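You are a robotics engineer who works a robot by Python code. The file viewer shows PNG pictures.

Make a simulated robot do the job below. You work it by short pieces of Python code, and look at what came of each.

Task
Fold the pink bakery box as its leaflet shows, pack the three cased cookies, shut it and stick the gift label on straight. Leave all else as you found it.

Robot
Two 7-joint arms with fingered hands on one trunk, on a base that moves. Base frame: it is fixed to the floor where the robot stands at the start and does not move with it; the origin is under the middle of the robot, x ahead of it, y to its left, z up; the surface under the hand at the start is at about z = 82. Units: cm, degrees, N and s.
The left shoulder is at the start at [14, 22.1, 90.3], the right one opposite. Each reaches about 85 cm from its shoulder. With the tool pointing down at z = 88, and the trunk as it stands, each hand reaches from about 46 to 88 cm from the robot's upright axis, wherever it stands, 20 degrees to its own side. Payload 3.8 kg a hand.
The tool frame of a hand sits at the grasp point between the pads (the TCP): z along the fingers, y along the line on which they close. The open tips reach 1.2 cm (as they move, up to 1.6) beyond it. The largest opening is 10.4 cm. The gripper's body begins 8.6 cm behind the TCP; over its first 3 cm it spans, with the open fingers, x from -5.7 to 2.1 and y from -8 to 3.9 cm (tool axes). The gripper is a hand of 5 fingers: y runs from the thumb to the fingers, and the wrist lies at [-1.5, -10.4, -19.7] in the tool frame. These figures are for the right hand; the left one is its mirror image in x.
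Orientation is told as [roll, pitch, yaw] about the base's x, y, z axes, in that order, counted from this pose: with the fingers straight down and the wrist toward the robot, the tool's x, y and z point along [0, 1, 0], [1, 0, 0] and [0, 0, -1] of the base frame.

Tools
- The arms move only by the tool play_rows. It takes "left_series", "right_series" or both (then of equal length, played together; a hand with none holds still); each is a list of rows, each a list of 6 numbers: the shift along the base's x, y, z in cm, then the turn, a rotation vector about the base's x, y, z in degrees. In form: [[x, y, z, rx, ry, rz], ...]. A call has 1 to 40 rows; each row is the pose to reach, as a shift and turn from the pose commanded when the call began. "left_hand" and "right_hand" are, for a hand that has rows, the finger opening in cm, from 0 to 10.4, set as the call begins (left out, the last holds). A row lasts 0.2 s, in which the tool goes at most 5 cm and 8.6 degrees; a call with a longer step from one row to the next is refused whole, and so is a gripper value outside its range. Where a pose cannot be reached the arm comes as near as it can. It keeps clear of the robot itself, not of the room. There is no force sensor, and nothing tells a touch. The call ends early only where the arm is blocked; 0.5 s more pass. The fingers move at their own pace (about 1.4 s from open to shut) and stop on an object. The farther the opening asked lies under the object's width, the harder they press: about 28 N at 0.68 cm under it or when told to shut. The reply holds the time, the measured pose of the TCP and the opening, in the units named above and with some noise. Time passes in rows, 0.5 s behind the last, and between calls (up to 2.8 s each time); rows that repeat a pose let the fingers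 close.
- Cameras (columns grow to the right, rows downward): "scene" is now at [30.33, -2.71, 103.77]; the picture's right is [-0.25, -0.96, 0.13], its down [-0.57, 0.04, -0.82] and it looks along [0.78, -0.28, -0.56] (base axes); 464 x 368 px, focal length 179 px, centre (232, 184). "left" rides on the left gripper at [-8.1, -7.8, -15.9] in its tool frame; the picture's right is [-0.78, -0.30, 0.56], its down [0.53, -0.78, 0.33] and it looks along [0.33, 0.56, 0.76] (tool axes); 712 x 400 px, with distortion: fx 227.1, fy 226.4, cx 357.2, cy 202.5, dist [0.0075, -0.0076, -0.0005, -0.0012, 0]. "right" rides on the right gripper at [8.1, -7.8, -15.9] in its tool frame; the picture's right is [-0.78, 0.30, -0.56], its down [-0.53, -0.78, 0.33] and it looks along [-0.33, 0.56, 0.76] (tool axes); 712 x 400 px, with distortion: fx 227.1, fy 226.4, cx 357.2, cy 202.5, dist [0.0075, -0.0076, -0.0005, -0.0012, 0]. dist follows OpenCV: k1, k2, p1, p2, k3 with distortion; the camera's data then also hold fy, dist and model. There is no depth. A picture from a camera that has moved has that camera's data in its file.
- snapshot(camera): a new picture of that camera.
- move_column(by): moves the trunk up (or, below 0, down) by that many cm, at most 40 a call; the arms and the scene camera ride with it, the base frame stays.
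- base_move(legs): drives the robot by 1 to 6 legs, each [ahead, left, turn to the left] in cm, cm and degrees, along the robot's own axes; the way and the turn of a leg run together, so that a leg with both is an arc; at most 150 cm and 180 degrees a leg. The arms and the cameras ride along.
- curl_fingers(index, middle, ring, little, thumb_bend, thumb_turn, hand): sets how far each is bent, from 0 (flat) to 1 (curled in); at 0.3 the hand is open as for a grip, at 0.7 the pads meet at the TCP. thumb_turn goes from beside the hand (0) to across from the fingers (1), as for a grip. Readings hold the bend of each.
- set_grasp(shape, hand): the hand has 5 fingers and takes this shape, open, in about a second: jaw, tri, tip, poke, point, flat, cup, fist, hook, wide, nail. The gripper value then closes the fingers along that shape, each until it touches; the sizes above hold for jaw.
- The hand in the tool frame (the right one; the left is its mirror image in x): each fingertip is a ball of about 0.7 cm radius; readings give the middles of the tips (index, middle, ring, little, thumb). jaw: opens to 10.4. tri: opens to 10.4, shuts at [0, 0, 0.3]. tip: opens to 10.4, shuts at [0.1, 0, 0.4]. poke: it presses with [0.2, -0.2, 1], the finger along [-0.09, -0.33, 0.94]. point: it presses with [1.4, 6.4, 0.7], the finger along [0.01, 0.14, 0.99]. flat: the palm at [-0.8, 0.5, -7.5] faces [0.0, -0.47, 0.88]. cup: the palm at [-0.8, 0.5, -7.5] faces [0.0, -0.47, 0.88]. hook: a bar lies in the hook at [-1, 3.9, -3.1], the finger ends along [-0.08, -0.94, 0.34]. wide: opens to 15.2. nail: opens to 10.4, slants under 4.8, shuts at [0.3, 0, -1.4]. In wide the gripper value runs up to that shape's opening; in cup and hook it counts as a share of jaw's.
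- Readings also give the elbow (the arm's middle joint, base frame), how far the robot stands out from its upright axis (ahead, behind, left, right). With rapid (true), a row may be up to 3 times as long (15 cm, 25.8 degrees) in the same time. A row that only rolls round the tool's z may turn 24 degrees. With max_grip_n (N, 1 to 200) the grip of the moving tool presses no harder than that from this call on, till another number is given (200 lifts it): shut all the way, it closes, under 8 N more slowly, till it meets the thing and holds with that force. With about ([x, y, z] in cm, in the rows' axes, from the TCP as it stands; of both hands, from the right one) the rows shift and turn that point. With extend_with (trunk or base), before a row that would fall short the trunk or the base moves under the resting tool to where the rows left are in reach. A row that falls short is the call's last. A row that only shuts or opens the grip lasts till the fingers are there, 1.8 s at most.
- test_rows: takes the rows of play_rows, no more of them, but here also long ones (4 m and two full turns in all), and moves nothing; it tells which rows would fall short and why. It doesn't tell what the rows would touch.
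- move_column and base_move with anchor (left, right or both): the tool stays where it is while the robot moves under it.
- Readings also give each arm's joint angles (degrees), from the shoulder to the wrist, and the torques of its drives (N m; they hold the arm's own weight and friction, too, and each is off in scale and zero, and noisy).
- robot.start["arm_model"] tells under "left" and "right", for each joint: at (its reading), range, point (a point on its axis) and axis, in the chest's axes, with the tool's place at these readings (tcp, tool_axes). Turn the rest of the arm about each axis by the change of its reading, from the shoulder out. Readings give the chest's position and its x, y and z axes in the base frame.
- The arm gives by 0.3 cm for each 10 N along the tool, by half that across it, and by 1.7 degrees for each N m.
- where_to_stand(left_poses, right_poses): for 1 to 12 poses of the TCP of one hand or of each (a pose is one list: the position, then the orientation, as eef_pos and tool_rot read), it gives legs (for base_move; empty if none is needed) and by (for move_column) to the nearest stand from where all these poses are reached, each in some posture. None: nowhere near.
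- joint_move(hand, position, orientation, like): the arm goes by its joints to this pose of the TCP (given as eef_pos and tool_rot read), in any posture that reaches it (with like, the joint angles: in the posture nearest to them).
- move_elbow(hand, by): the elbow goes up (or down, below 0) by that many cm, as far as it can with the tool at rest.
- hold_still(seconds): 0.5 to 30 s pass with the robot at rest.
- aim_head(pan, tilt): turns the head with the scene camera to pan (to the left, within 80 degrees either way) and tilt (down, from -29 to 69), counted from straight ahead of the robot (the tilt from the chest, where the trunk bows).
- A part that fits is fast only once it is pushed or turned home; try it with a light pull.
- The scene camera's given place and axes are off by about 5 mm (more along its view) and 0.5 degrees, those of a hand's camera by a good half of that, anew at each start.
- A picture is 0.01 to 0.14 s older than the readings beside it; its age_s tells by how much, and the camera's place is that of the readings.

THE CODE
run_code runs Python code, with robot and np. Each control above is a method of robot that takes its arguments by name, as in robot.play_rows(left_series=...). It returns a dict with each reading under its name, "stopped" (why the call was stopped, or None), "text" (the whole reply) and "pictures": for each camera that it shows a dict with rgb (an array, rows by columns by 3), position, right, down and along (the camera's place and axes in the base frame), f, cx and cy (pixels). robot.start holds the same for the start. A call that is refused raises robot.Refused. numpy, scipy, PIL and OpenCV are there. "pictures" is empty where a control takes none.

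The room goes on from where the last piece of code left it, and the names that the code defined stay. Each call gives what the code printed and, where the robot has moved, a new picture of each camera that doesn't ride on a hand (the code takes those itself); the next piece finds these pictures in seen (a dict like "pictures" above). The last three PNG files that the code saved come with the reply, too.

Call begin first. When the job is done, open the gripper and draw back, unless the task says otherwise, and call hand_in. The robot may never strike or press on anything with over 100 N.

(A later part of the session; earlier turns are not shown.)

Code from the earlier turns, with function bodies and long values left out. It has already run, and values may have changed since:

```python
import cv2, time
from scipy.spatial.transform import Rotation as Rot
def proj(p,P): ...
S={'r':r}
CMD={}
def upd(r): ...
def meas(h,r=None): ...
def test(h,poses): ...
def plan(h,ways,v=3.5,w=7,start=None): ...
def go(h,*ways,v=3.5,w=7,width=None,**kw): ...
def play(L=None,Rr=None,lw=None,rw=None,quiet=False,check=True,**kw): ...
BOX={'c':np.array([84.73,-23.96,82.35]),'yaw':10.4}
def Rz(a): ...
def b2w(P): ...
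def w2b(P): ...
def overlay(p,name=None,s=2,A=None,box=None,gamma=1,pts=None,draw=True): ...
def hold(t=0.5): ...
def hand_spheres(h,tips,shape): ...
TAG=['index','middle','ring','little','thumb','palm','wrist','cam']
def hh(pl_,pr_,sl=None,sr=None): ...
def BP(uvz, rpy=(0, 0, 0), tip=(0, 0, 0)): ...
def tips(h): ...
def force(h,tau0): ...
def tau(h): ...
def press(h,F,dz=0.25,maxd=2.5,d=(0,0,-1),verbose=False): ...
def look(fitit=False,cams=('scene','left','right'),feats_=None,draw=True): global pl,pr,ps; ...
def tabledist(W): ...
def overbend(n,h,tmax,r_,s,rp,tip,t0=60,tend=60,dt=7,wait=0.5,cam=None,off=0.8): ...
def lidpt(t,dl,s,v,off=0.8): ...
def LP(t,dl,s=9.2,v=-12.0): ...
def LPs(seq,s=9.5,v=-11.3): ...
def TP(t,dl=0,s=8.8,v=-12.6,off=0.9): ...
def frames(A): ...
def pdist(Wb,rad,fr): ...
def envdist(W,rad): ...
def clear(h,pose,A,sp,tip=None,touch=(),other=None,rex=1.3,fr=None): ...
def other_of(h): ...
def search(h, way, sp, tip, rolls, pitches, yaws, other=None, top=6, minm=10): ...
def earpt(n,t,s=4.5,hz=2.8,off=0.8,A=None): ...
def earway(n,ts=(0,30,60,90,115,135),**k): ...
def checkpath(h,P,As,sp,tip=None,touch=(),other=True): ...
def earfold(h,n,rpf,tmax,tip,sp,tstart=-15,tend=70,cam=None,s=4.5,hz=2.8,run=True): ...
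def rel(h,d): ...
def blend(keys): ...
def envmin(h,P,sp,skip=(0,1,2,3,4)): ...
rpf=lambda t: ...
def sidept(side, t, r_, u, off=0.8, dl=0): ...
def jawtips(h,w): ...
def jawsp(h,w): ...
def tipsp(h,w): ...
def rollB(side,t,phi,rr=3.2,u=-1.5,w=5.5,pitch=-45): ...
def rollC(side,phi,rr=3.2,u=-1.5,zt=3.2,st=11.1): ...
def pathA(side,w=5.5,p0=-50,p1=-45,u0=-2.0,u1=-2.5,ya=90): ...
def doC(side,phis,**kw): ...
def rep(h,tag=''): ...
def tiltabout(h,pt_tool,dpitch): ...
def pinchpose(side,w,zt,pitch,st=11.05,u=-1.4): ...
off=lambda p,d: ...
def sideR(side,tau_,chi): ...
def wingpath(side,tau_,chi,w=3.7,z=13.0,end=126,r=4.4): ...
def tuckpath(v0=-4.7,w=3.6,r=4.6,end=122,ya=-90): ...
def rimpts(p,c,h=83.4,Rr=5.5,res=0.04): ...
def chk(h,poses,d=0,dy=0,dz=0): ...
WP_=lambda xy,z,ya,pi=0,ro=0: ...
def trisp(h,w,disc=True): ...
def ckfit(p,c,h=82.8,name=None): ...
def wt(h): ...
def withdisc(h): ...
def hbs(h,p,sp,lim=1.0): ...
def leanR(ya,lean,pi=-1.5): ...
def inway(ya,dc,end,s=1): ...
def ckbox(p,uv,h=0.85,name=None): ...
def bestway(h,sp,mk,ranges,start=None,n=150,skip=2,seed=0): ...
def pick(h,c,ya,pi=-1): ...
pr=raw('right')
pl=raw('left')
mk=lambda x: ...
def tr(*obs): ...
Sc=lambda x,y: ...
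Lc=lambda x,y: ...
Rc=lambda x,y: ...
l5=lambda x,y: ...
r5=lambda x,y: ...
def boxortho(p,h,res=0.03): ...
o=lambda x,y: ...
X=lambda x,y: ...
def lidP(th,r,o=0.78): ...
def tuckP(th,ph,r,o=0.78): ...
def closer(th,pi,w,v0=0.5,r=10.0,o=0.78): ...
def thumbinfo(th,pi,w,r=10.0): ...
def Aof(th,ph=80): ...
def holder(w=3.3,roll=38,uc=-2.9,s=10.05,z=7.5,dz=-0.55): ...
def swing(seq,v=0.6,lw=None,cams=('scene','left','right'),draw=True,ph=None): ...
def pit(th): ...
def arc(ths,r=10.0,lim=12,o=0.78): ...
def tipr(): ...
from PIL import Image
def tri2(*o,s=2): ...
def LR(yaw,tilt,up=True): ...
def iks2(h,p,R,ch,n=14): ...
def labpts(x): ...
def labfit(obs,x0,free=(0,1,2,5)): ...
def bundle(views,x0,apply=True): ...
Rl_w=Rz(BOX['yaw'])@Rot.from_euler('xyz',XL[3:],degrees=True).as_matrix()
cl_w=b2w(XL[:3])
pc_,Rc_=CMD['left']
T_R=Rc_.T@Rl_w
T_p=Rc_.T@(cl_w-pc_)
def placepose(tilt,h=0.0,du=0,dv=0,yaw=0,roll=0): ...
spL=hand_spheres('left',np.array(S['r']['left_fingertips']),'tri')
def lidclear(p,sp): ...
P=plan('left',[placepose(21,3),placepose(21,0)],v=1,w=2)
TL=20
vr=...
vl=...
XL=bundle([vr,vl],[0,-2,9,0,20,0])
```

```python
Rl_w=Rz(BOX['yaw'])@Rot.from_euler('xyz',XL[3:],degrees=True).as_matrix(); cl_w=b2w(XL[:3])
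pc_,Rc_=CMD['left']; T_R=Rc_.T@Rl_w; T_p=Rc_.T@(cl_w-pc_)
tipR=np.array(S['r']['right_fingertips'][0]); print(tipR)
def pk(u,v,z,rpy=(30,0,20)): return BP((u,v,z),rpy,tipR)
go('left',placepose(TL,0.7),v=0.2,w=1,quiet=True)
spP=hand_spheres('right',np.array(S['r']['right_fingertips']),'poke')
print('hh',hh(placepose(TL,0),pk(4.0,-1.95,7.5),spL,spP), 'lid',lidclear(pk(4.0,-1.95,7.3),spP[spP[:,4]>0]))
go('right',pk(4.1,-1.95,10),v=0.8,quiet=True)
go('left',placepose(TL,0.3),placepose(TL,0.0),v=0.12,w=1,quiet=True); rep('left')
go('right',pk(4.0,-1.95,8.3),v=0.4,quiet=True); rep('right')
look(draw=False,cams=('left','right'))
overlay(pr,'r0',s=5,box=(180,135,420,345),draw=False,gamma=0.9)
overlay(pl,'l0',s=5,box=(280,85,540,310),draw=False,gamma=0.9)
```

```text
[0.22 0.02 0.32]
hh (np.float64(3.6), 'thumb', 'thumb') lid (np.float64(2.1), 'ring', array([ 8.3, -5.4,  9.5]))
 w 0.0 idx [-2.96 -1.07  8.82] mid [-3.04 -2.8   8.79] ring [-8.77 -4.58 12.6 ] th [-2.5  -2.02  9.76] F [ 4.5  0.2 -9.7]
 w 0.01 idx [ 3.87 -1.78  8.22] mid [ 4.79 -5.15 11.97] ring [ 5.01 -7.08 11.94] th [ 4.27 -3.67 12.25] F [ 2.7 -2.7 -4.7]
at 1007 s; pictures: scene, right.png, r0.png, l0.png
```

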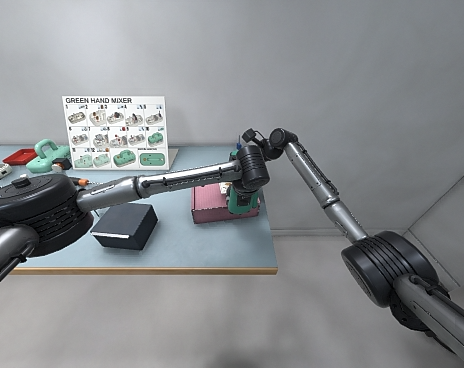

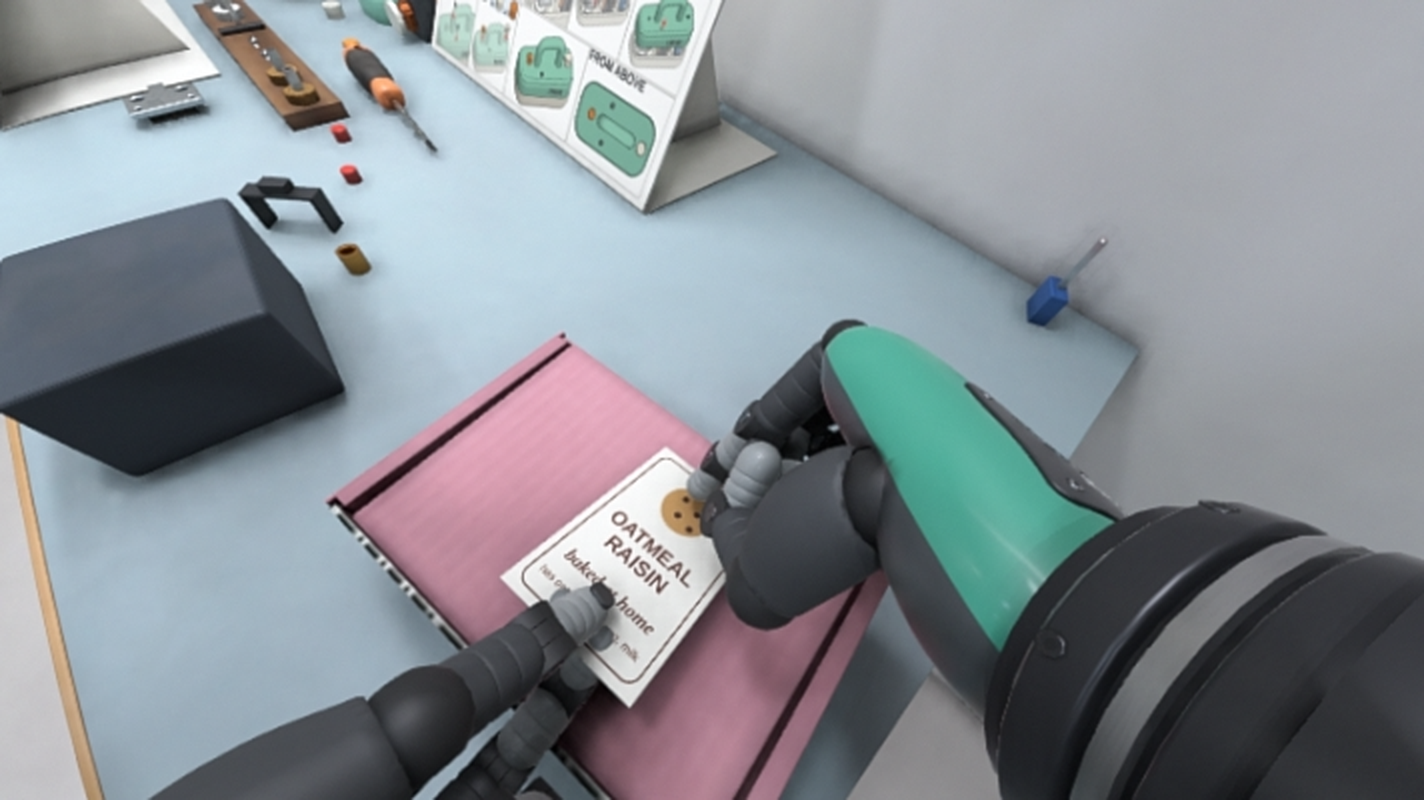

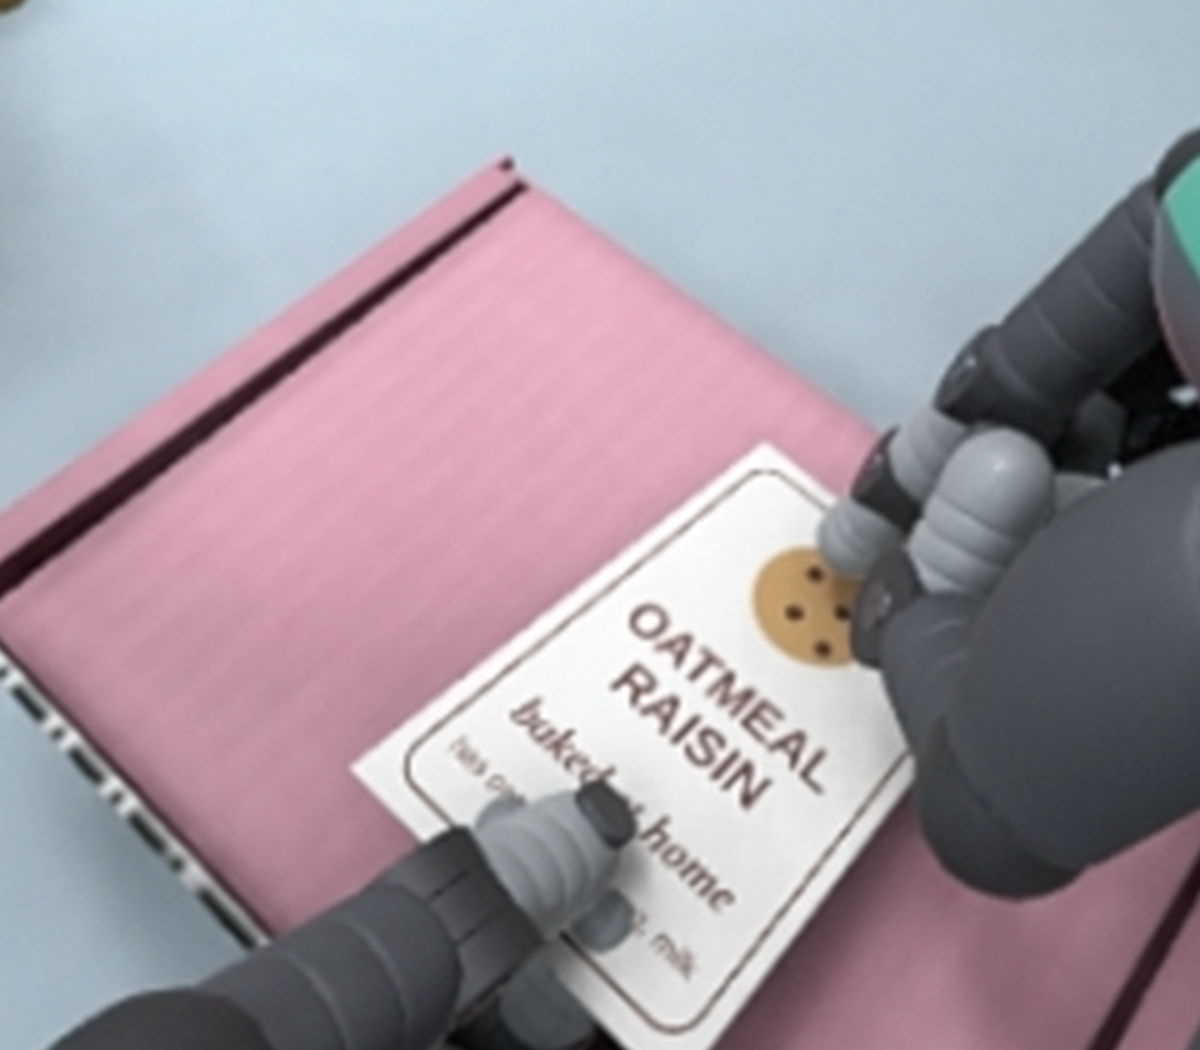

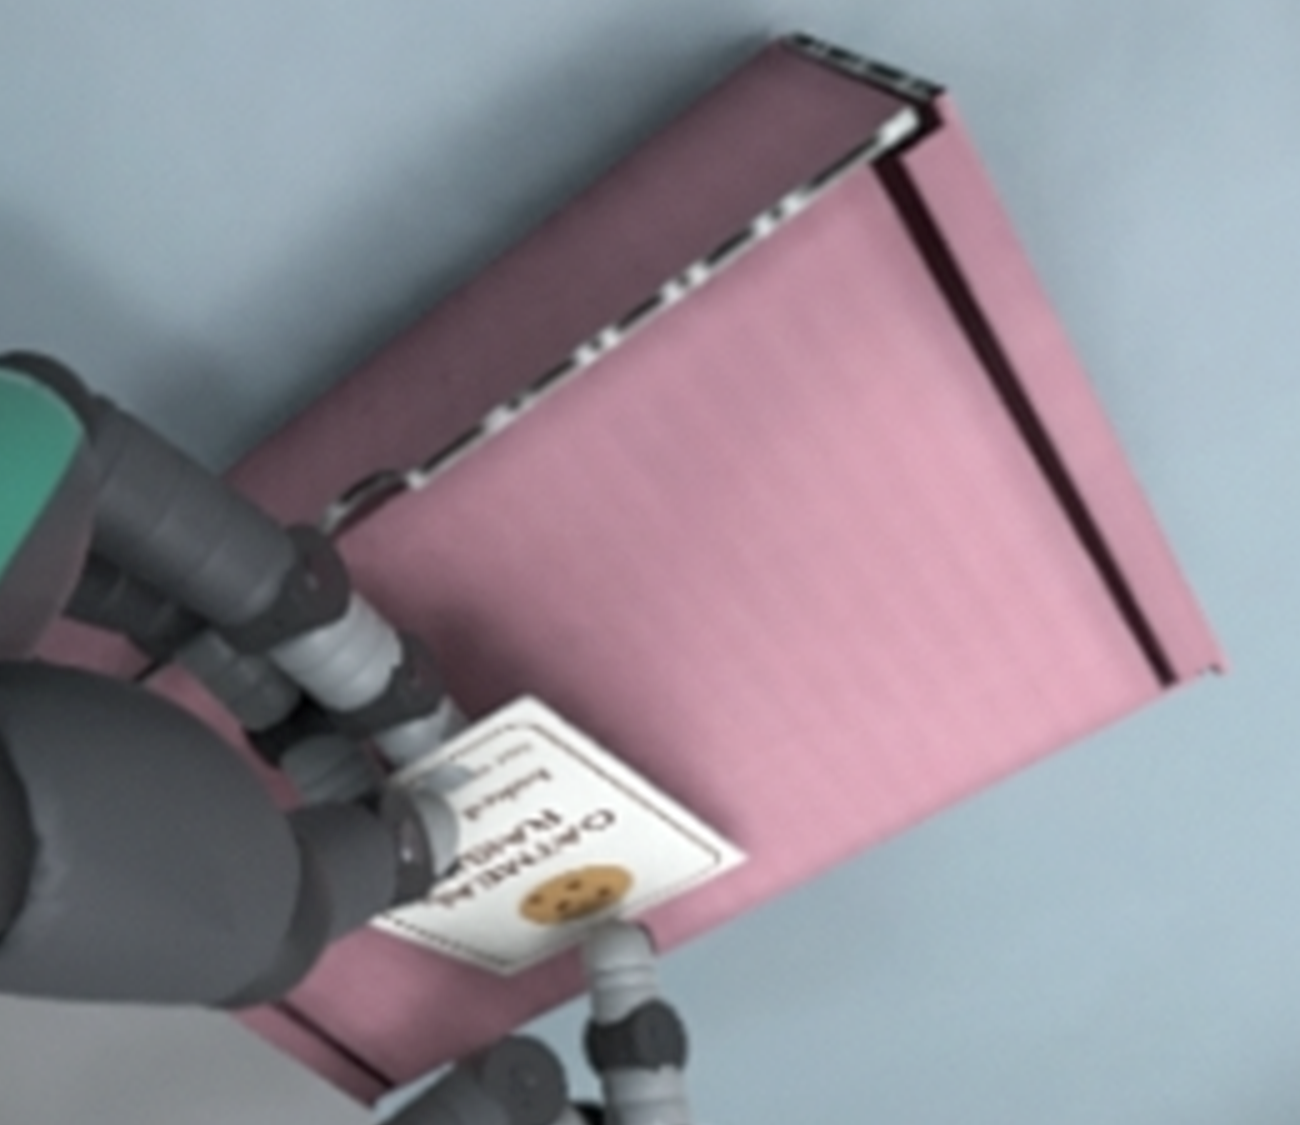

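```python
vr=(pr,5,(180,135),{'sLb':(508,153),'lLb':(528,188),'sLf':(-85,575),'FL':(767,441),'NR':(675,1095),'NL':(350,768)})
vl=(pl,5,(280,85),{'sLf':(947,92),'sLf0':(790,32),'sLb':(1229,670),'nL':(413,481),'lLb':(1168,687),'FL_':(915,113),'lRb':(392,1087),'NL':(529,693),'FL':(748,858),'FR':(509,976)})
XL=bundle([vr,vl],[0,-2,8,0,20,0],apply=False)
```

```text
[('sLb', 0.8), ('lLb', 1.9), ('sLf', 0.7), ('FL', 0.4), ('NR', 0.4), ('NL', 0.2)] [-0.06 -0.13 -0.08 -0.07 -0.15 -0.02]
[('sLf', 0.7), ('sLf0', 1.3), ('sLb', 0.8), ('nL', 0.4), ('lLb', 2.1), ('FL_', 1.5), ('lRb', 2.5), ('NL', 0.3), ('FL', 0.2), ('FR', 0.4)] [ 0.06  0.13 -0.    0.04 -0.25  0.1 ]
box [ 74.33 -30.77  82.2 ] [ 0.12  0.09 -0.3 ] label(box frame) [ 0.41 -1.97  8.1   2.18 18.    0.27]
{'NL': [-3.85, 1.01, 9.6], 'NR': [-3.89, -4.99, 9.38], 'FL': [4.71, 1.05, 6.81], 'FR': [4.67, -4.95, 6.6]}
at 1007 s; pictures: none, as the robot has not moved
```

```python
go('right',pk(4.15,-2.0,8.2),v=0.3,quiet=True)
press('right',5,dz=0.15,maxd=1.6,verbose=True); rep('left')
print(S['r']['left_bend'])
upd(robot.curl_fingers(thumb_bend=0.5,hand='left')); rep('left'); rep('right')
look(draw=False,cams=('left','right'))
overlay(pr,'r0',s=5,box=(180,170,420,400),draw=False,gamma=0.9)
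overlay(pl,'l0',s=5,box=(280,85,540,310),draw=False,gamma=0.9)
```

```text
0.35 -0.0 [ 4.1  -1.84  7.88  4.5  -3.74 11.91]
0.5 0.2 [ 3.95 -1.93  7.69  4.35 -3.82 11.72]
0.65 0.3 [ 4.18 -1.88  7.63  4.55 -3.73 11.64]
0.8 1.1 [ 4.07 -1.93  7.46  4.57 -3.79 11.5 ]
0.95 4.0 [ 4.27 -1.96  7.47  4.61 -3.82 11.5 ]
1.1 6.7 [ 4.25 -1.96  7.46  4.58 -3.83 11.49]
right pressed 1.1 F [ 1.2  -0.82  6.75] tips [ 4.25 -1.96  7.46  5.1  -5.31 11.21  4.58 -3.83 11.49]
 w 0.0 idx [-3.04 -1.06  8.73] mid [-3.05 -2.81  8.78] ring [-8.79 -4.6  12.59] th [-2.51 -2.04  9.75] F [ 4.4  0.2 -9.7]
[0.7, 0.71, 1.0, 1.0, 0.7, 1.0]
 w 2.01 idx [-3.05 -1.05  8.73] mid [-3.06 -2.81  8.78] ring [-8.81 -4.57 12.59] th [-1.56 -2.18 11.68] F [ 4.2  0.1 -9.9]
 w 0.01 idx [ 4.28 -1.95  7.44] mid [ 5.13 -5.29 11.19] ring [ 5.35 -7.22 11.15] th [ 4.61 -3.82 11.47] F [ 2.  -0.4  6.5]
at 1013 s; pictures: scene, right.png, r0.png, l0.png
```

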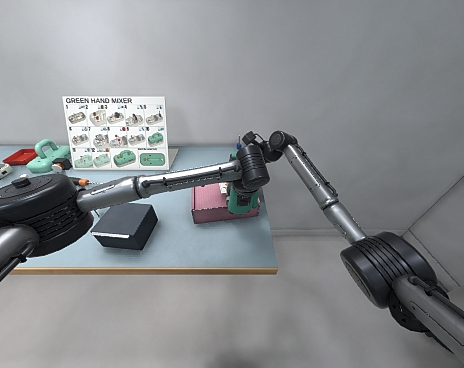

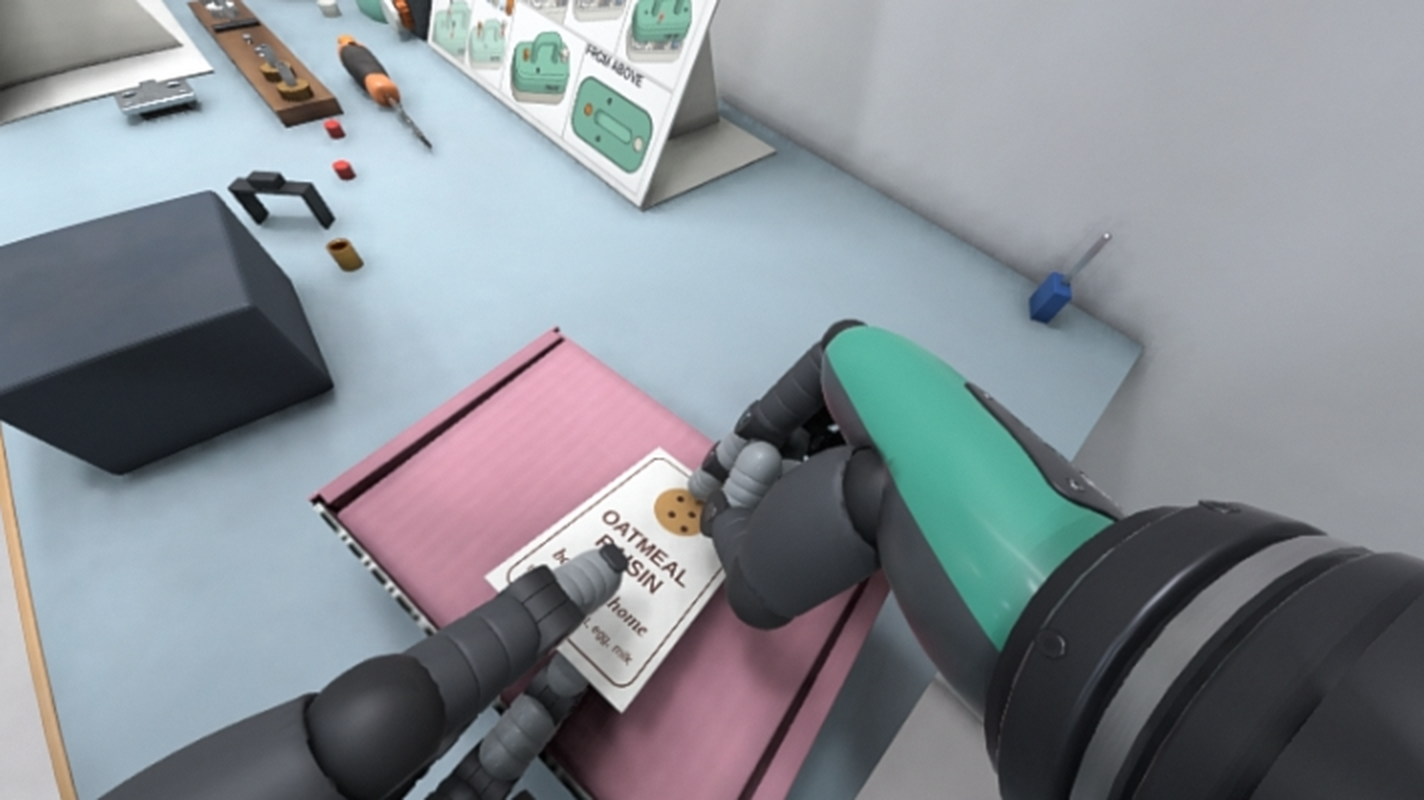

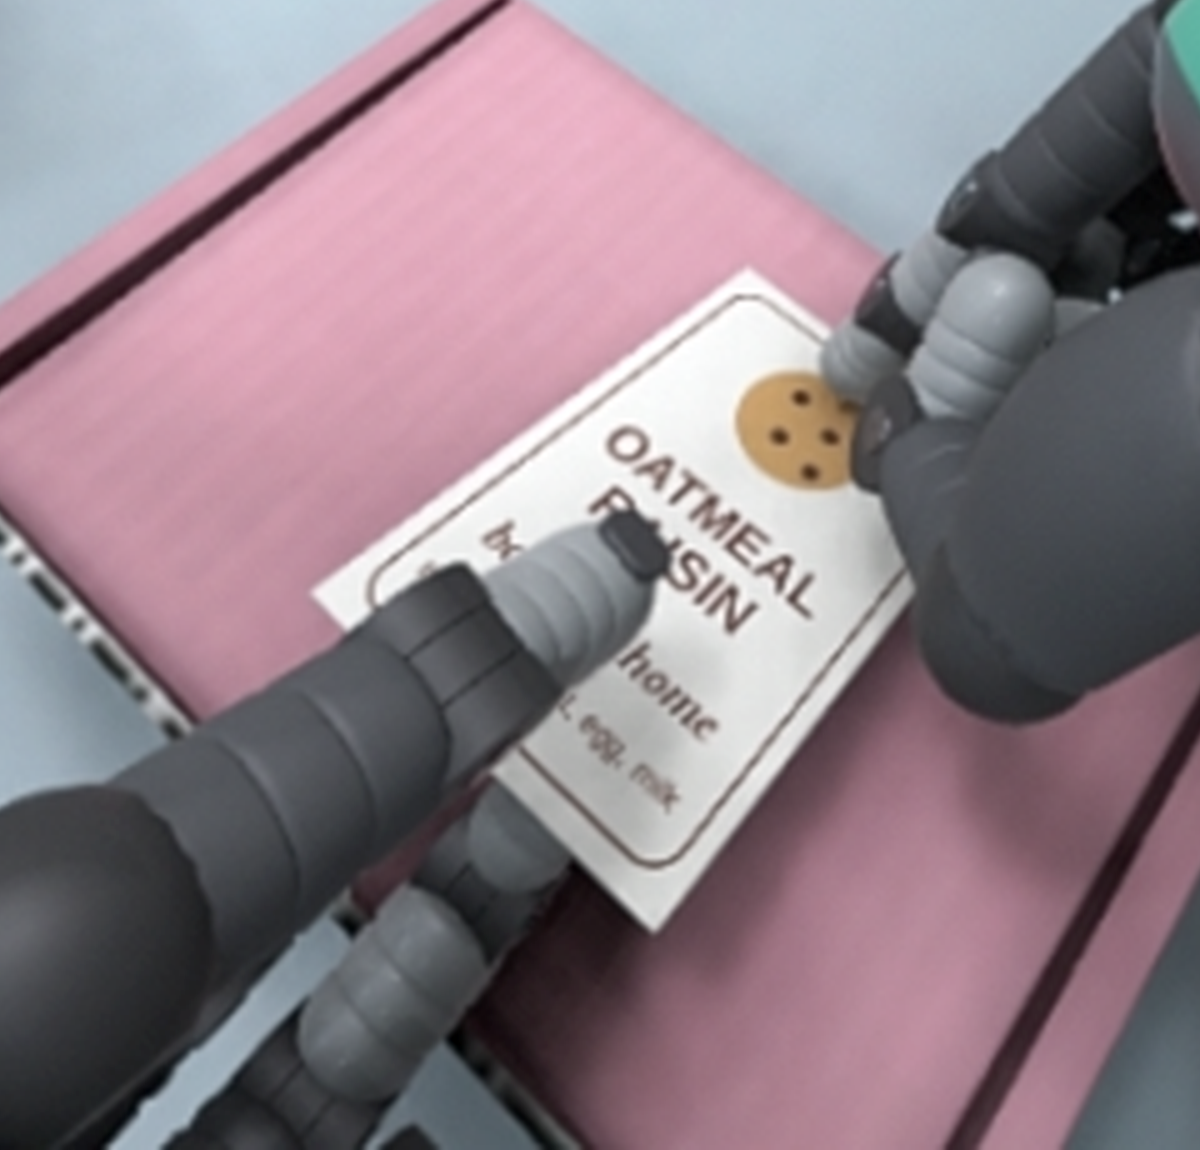

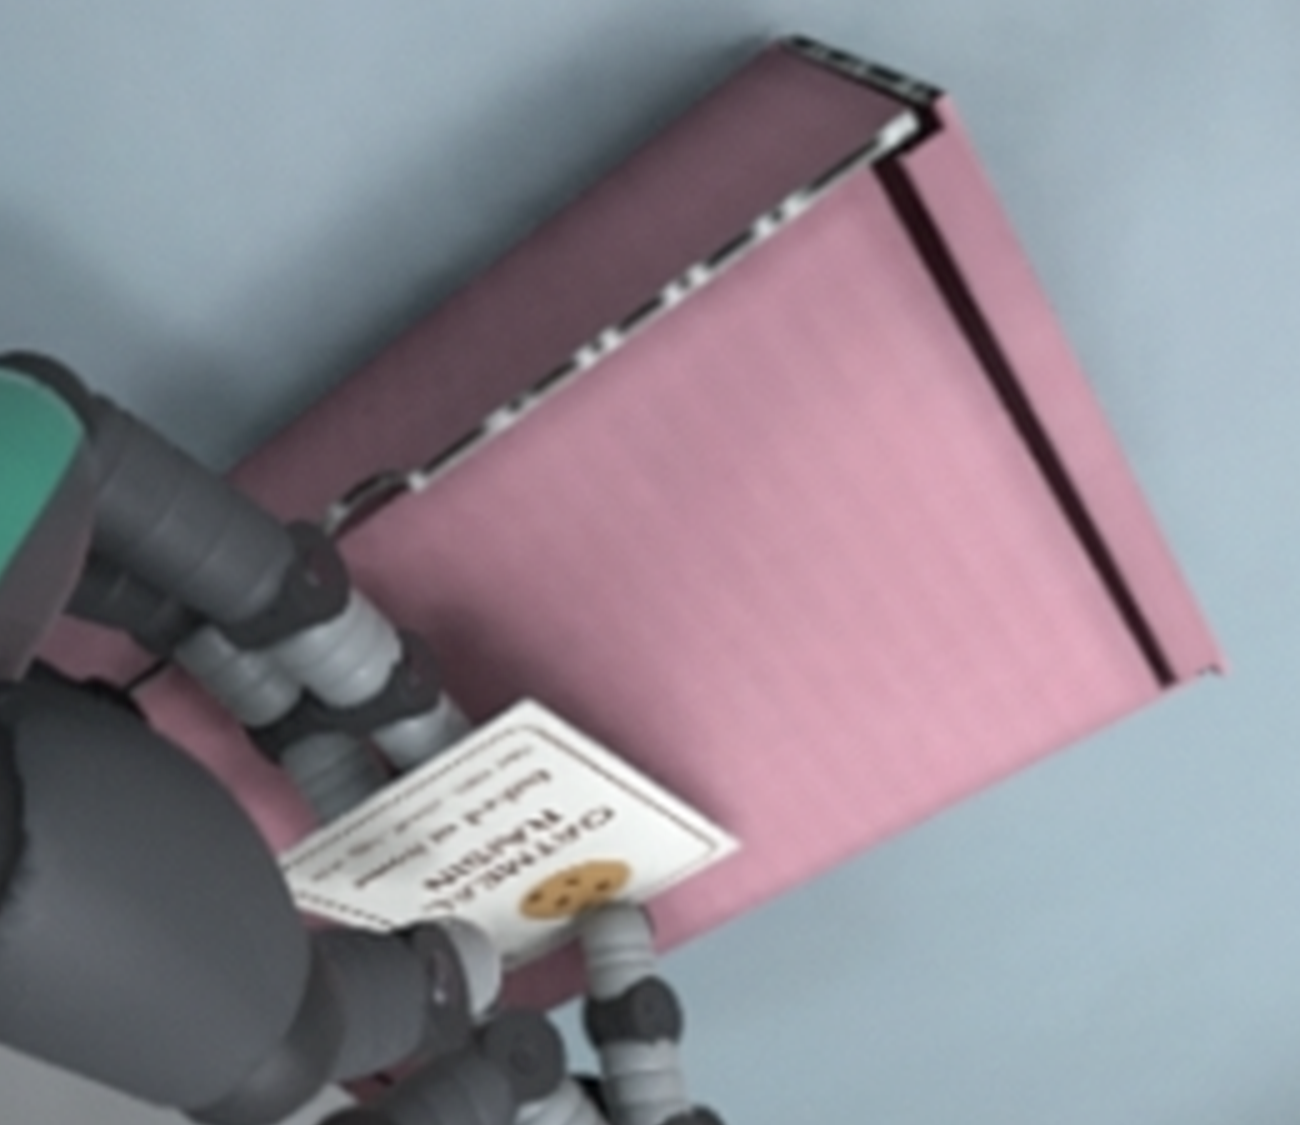

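```python
p=CMD['left']
go('left',off(p,(-1.0,0,0.05)),off(p,(-2.4,0,0.1)),v=0.15,quiet=True); rep('left'); rep('right')
go('left',off(p,(-4,0,0.5)),v=0.4,quiet=True); rep('right')
look(draw=False,cams=('left','right'))
overlay(pr,'r0',s=5,box=(150,160,420,400),draw=False,gamma=0.9)
overlay(pl,'l0',s=5,box=(280,85,540,310),draw=False,gamma=0.9)
```

```text
w 2.59 idx [-5.56 -0.99  8.96] mid [-5.52 -2.82  8.87] ring [-11.32  -4.51  12.82] th [-3.85 -2.18 12.46] F [ 3.5  0.2 -8.6]
 w 0.01 idx [ 4.13 -1.9   7.2 ] mid [ 5.02 -5.25 10.96] ring [ 5.25 -7.18 10.93] th [ 4.5  -3.77 11.24] F [1.3 0.1 3.9]
 w 0.01 idx [ 4.03 -1.78  7.47] mid [ 4.79 -5.26 11.19] ring [ 5.02 -7.18 11.16] th [ 4.27 -3.78 11.47] F [-1.7 -0.7  5.1]
at 1019 s; pictures: scene, right.png, r0.png, l0.png
```

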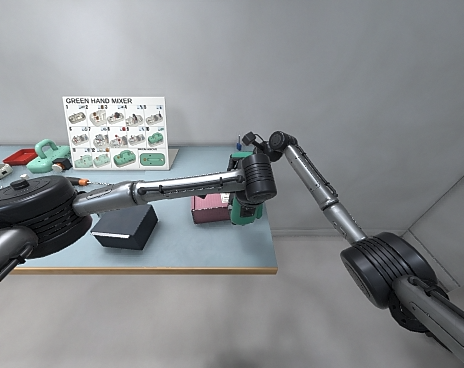

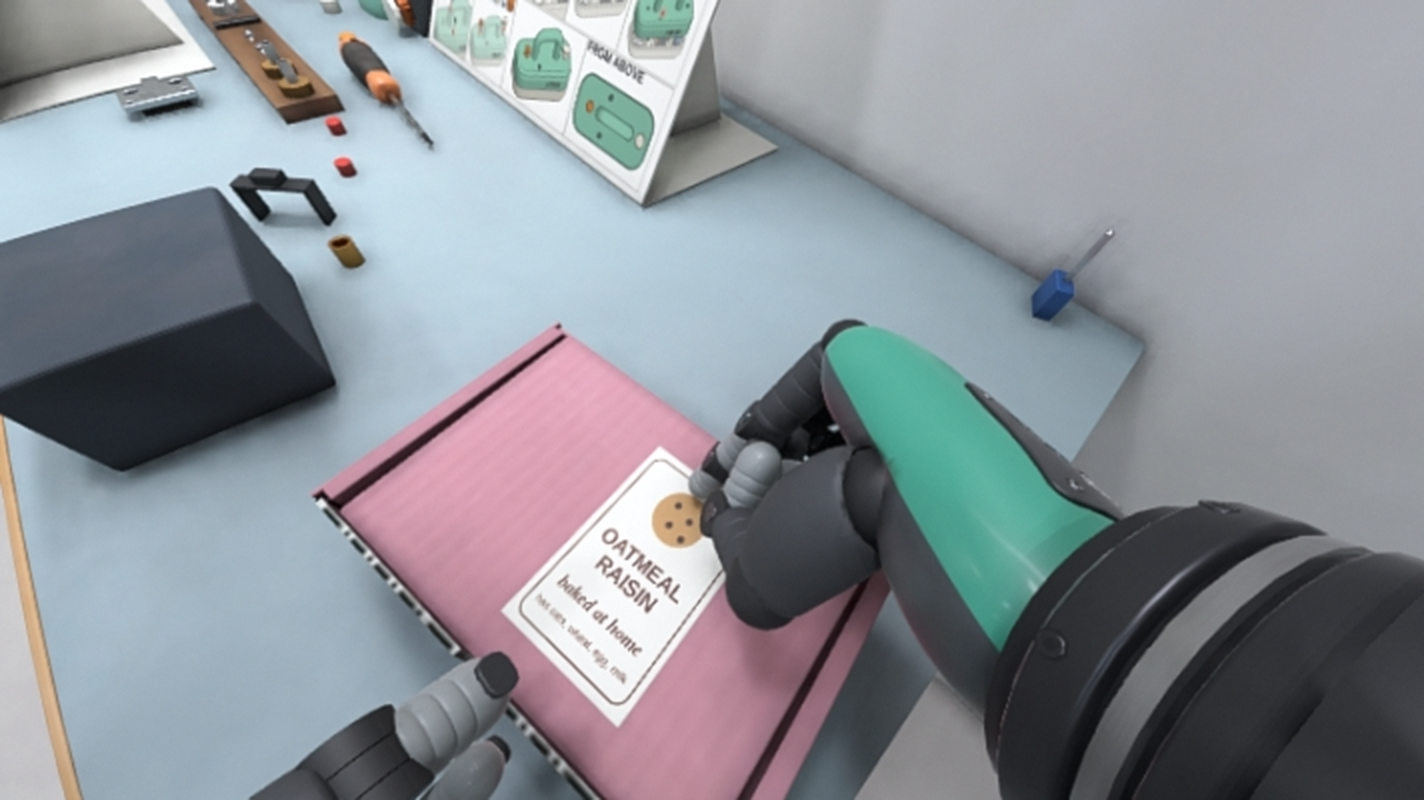

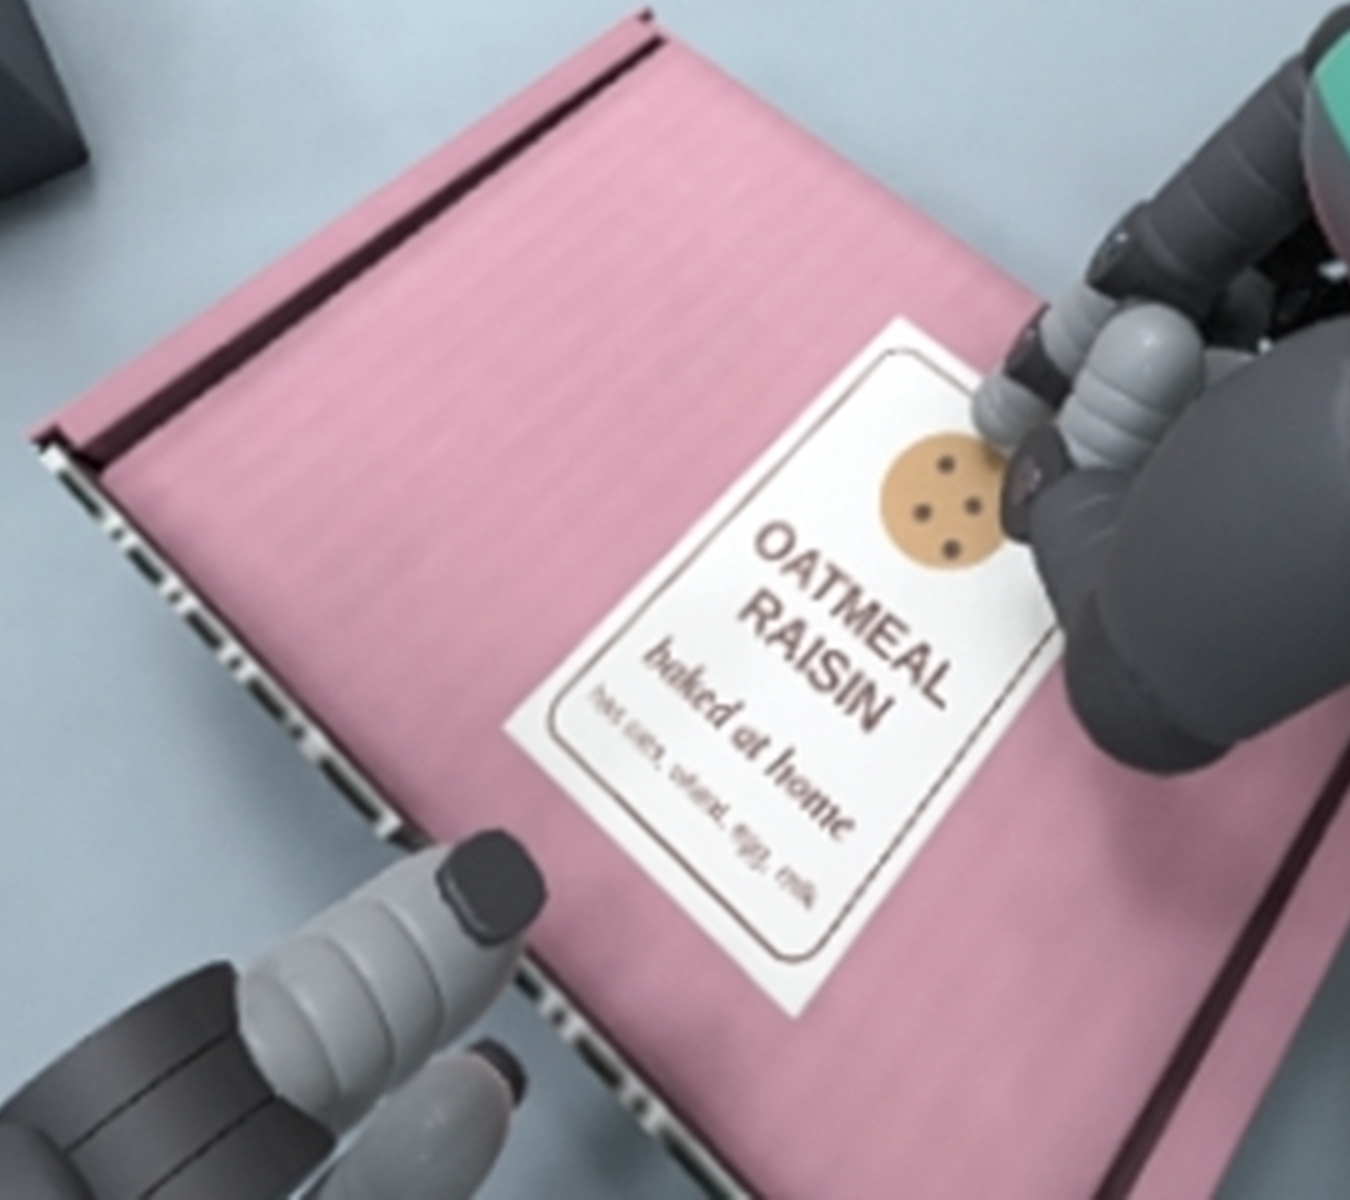

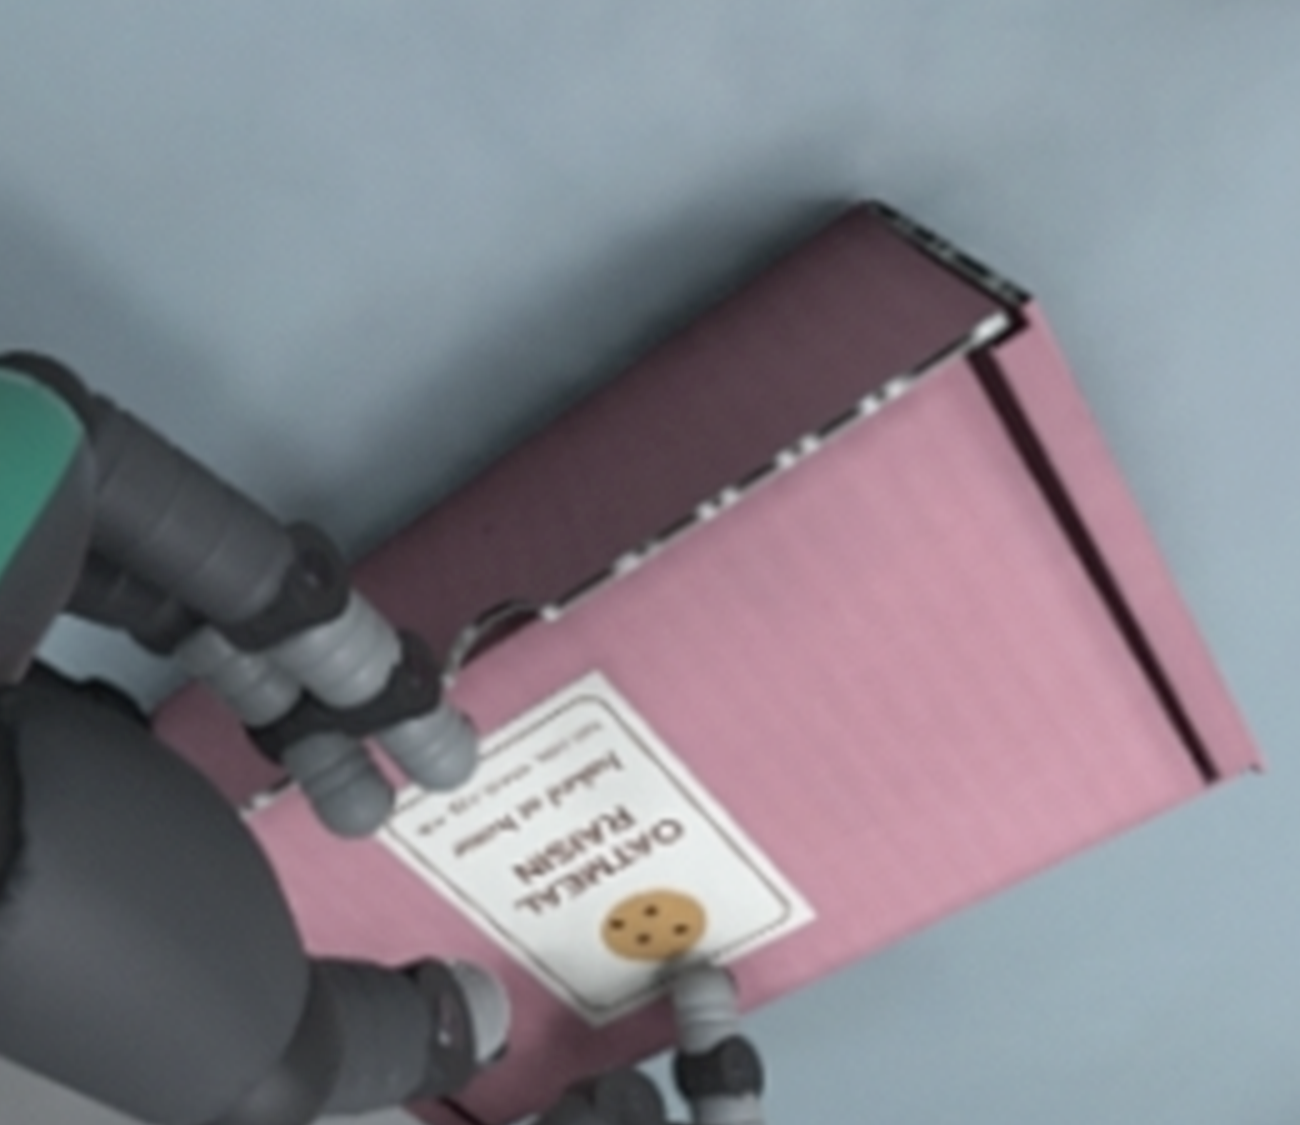

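```python
go('left',off(CMD['left'],(-2,1,3)),off(CMD['left'],(-4,12,10)),v=1.5,quiet=True)
go('right',pk(4.15,-2.0,9.5),v=0.5,quiet=True)
go('right',pk(7.5,-9,10.5),v=1.2,quiet=True)
hold(0.5)
look(draw=False,cams=('scene','left','right'))
def topview(p,name,z=6.45,ppc=45):
    us=np.arange(8,-8,-1/ppc); vs=np.arange(12,-12,-1/ppc); Vv,Uu=np.meshgrid(vs,us)
    Pb=np.c_[Uu.ravel(),Vv.ravel(),z+0.022*Uu.ravel()]; Pw=BOX['c']+Pb@Rz(BOX['yaw']).T
    q=np.array(proj(p,Pw))[:,:2].reshape(Uu.shape+(2,)).astype(np.float32)
    im=cv2.remap(p['rgb'],q[...,0]-0.5,q[...,1]-0.5,cv2.INTER_CUBIC); Image.fromarray(im).save(name+'.png'); return im
im=topview(pr,'top')
```

```text
at 1026 s; pictures: scene, left.png, right.png, top.png
```

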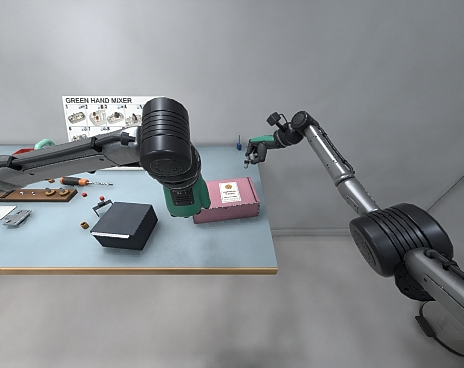

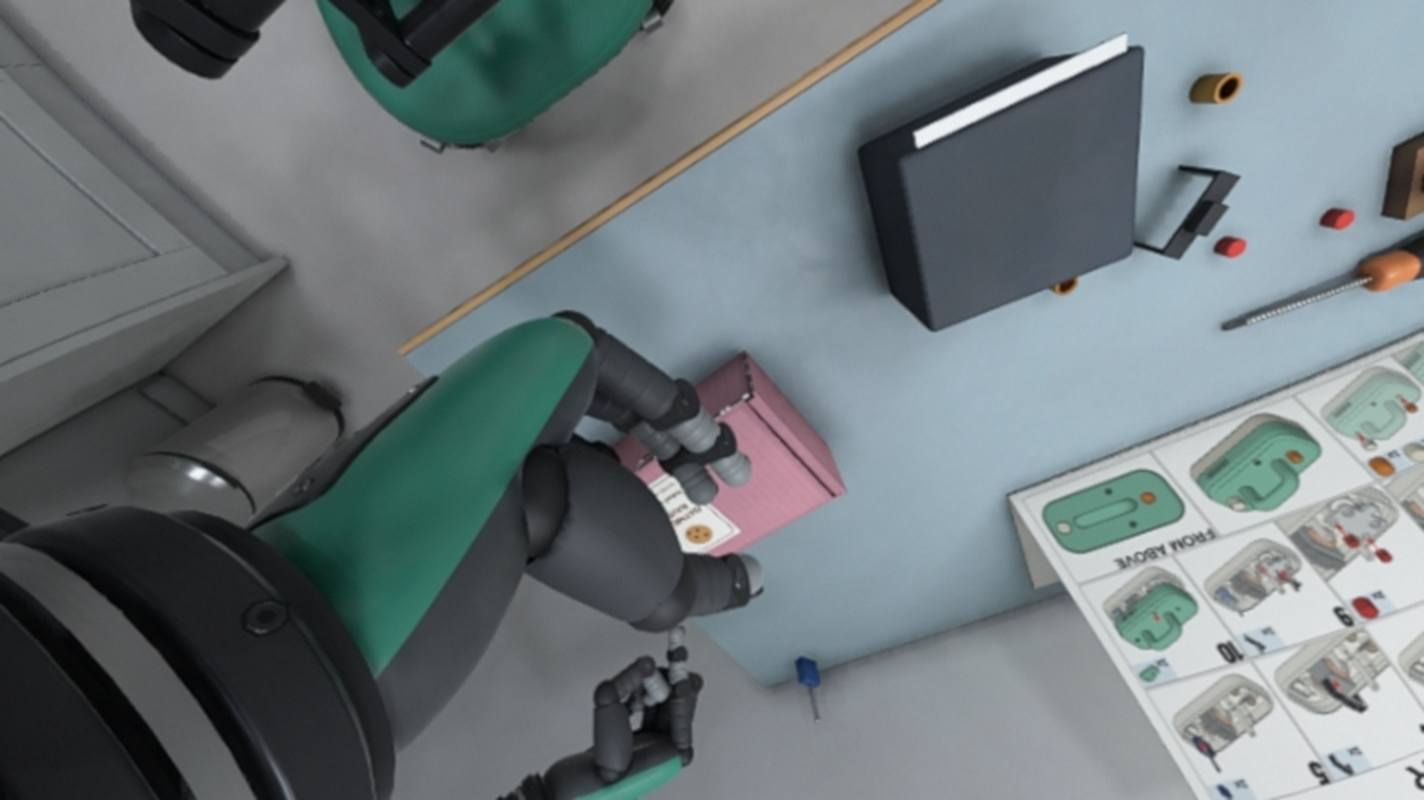

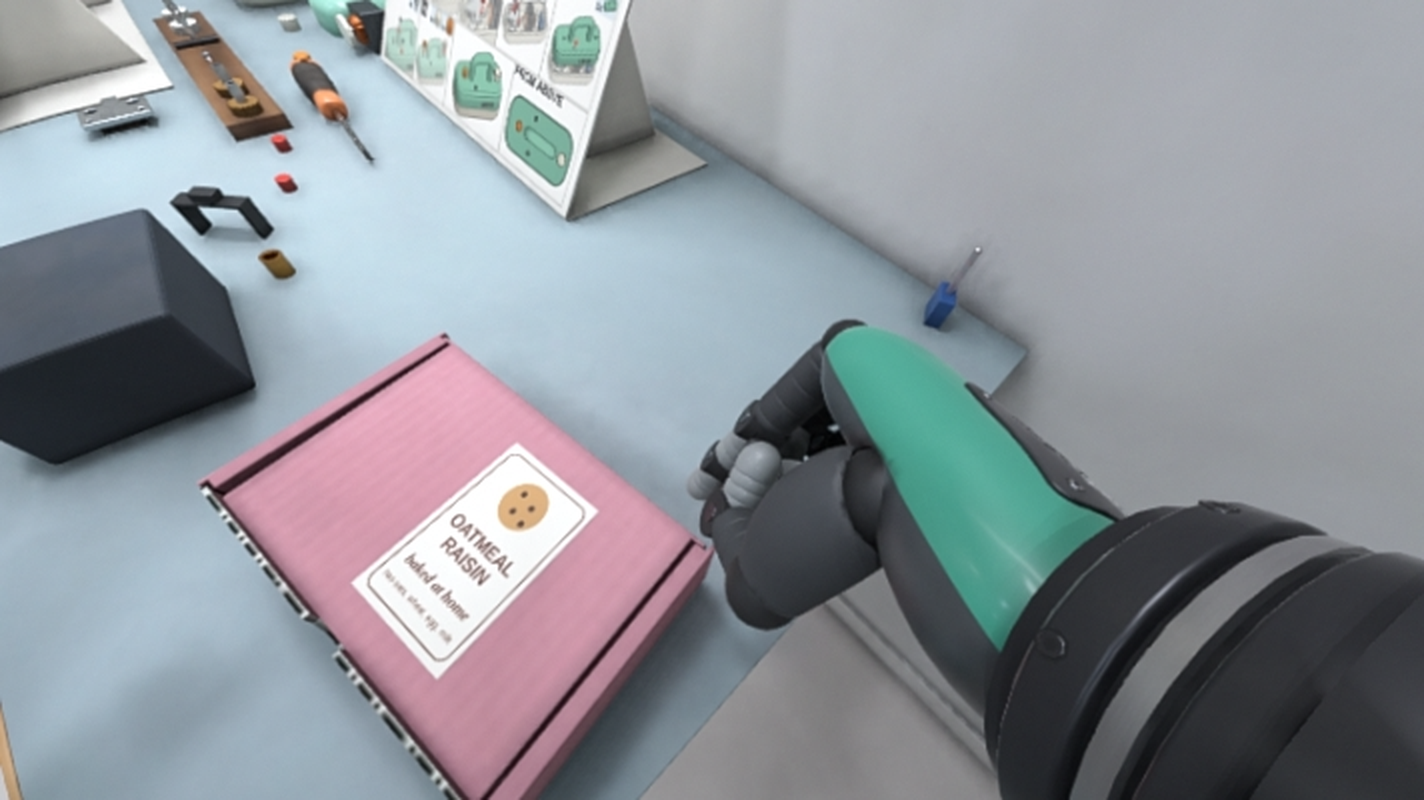

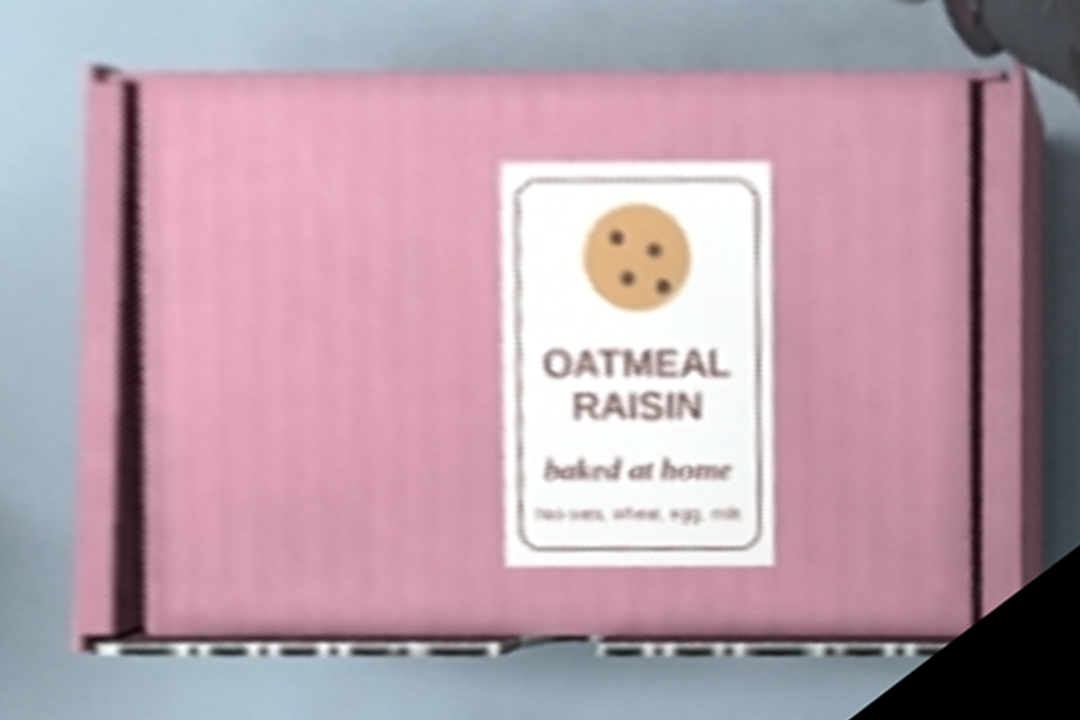

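```python
go('right',pk(0,-1.85,10.5),pk(0,-1.85,7.9),v=1.2,quiet=True)
press('right',8,dz=0.15,maxd=1.8,verbose=True); hold(1.0); rep('right')
zc=w2b(CMD['right'][0]+CMD['right'][1]@tipR)[2]; print('cmd z',zc)
go('right',pk(0,-1.85,8.2),v=0.6,quiet=True)
spots=[(u,v) for i,u in enumerate((3.7,1.85,0,-1.85,-3.7)) for v in ((0.35,-1.85,-4.05) if i%2==0 else (-4.05,-1.85,0.35))]
for u,v in spots:
    go('right',pk(u,v,8.2),v=1.2,quiet=True); t0=tau('right')
    z=zc+0.022*u
    P=plan('right',[pk(u,v,7.5),pk(u,v,z)],v=0.3); play(Rr=P+[P[-1]]*2,quiet=True)
    print((u,v),force('right',t0).round(1),tips('right')[0].round(2))
    go('right',pk(u,v,8.2),v=0.6,quiet=True)
go('right',pk(6,-9,11),v=1.2,quiet=True); hold(0.5)
look(draw=False,cams=('right',)); im=topview(pr,'top')
```

```text
0.35 -0.3 [ 0.03 -1.67  7.68  0.36 -3.67 11.64]
0.5 -0.3 [ 0.13 -1.63  7.45  0.46 -3.63 11.41]
0.65 -1.0 [-0.09 -1.49  7.3   0.23 -3.49 11.26]
0.8 2.1 [-0.1  -1.52  7.27  0.28 -3.48 11.23]
0.95 3.8 [-0.13 -1.76  7.24  0.42 -3.6  11.21]
1.1 5.9 [ 0.03 -1.76  7.29  0.44 -3.61 11.18]
1.25 8.7 [ 0.04 -1.75  7.24  0.43 -3.63 11.24]
right pressed 1.25 F [0.09 1.02 8.7 ] tips [ 0.04 -1.75  7.24  0.96 -5.11 10.97  0.43 -3.63 11.24]
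 w 0.01 idx [-0.01 -1.76  7.21] mid [ 0.91 -5.11 10.94] ring [ 1.14 -7.04 10.91] th [ 0.39 -3.64 11.21] F [-1.3  0.8  8.2]
cmd z 6.650000000000006
(3.7, 0.35) [2.1 1.3 7.4] [3.74 0.28 7.39]
(3.7, -1.85) [ 1.7 -0.7 10.1] [ 3.74 -1.86  7.42]
(3.7, -4.05) [1.9 0.8 8.7] [ 3.73 -3.98  7.16]
(1.85, -4.05) [1.4 0.3 9.4] [ 1.85 -4.11  7.21]
(1.85, -1.85) [1.8 1.4 8.7] [ 1.99 -1.82  7.29]
(1.85, 0.35) [1.8 1.7 9.4] [1.89 0.61 7.23]
(0, 0.35) [1.1 1.8 9.6] [0.05 0.54 7.32]
(0, -1.85) [ 1.8 -0.7  9.8] [ 0.02 -1.78  7.23]
(0, -4.05) [2.3 0.4 7. ] [ 0.01 -4.08  7.29]
(-1.85, -4.05) [-0.2  2.1  9.3] [-1.77 -3.86  7.15]
(-1.85, -1.85) [1.7 2.9 8. ] [-1.78 -1.63  7.23]
(-1.85, 0.35) [2.9 1.2 9.5] [-1.81  0.51  7.18]
(-3.7, 0.35) [-0.1  0.1  7. ] [-3.87  0.4   7.05]
(-3.7, -1.85) [-0.1  1.7  7.6] [-3.79 -1.75  7.03]
(-3.7, -4.05) [-0.8  1.2  7.4] [-3.78 -3.96  7.18]
at 1098 s; pictures: scene, right.png, top.png
```

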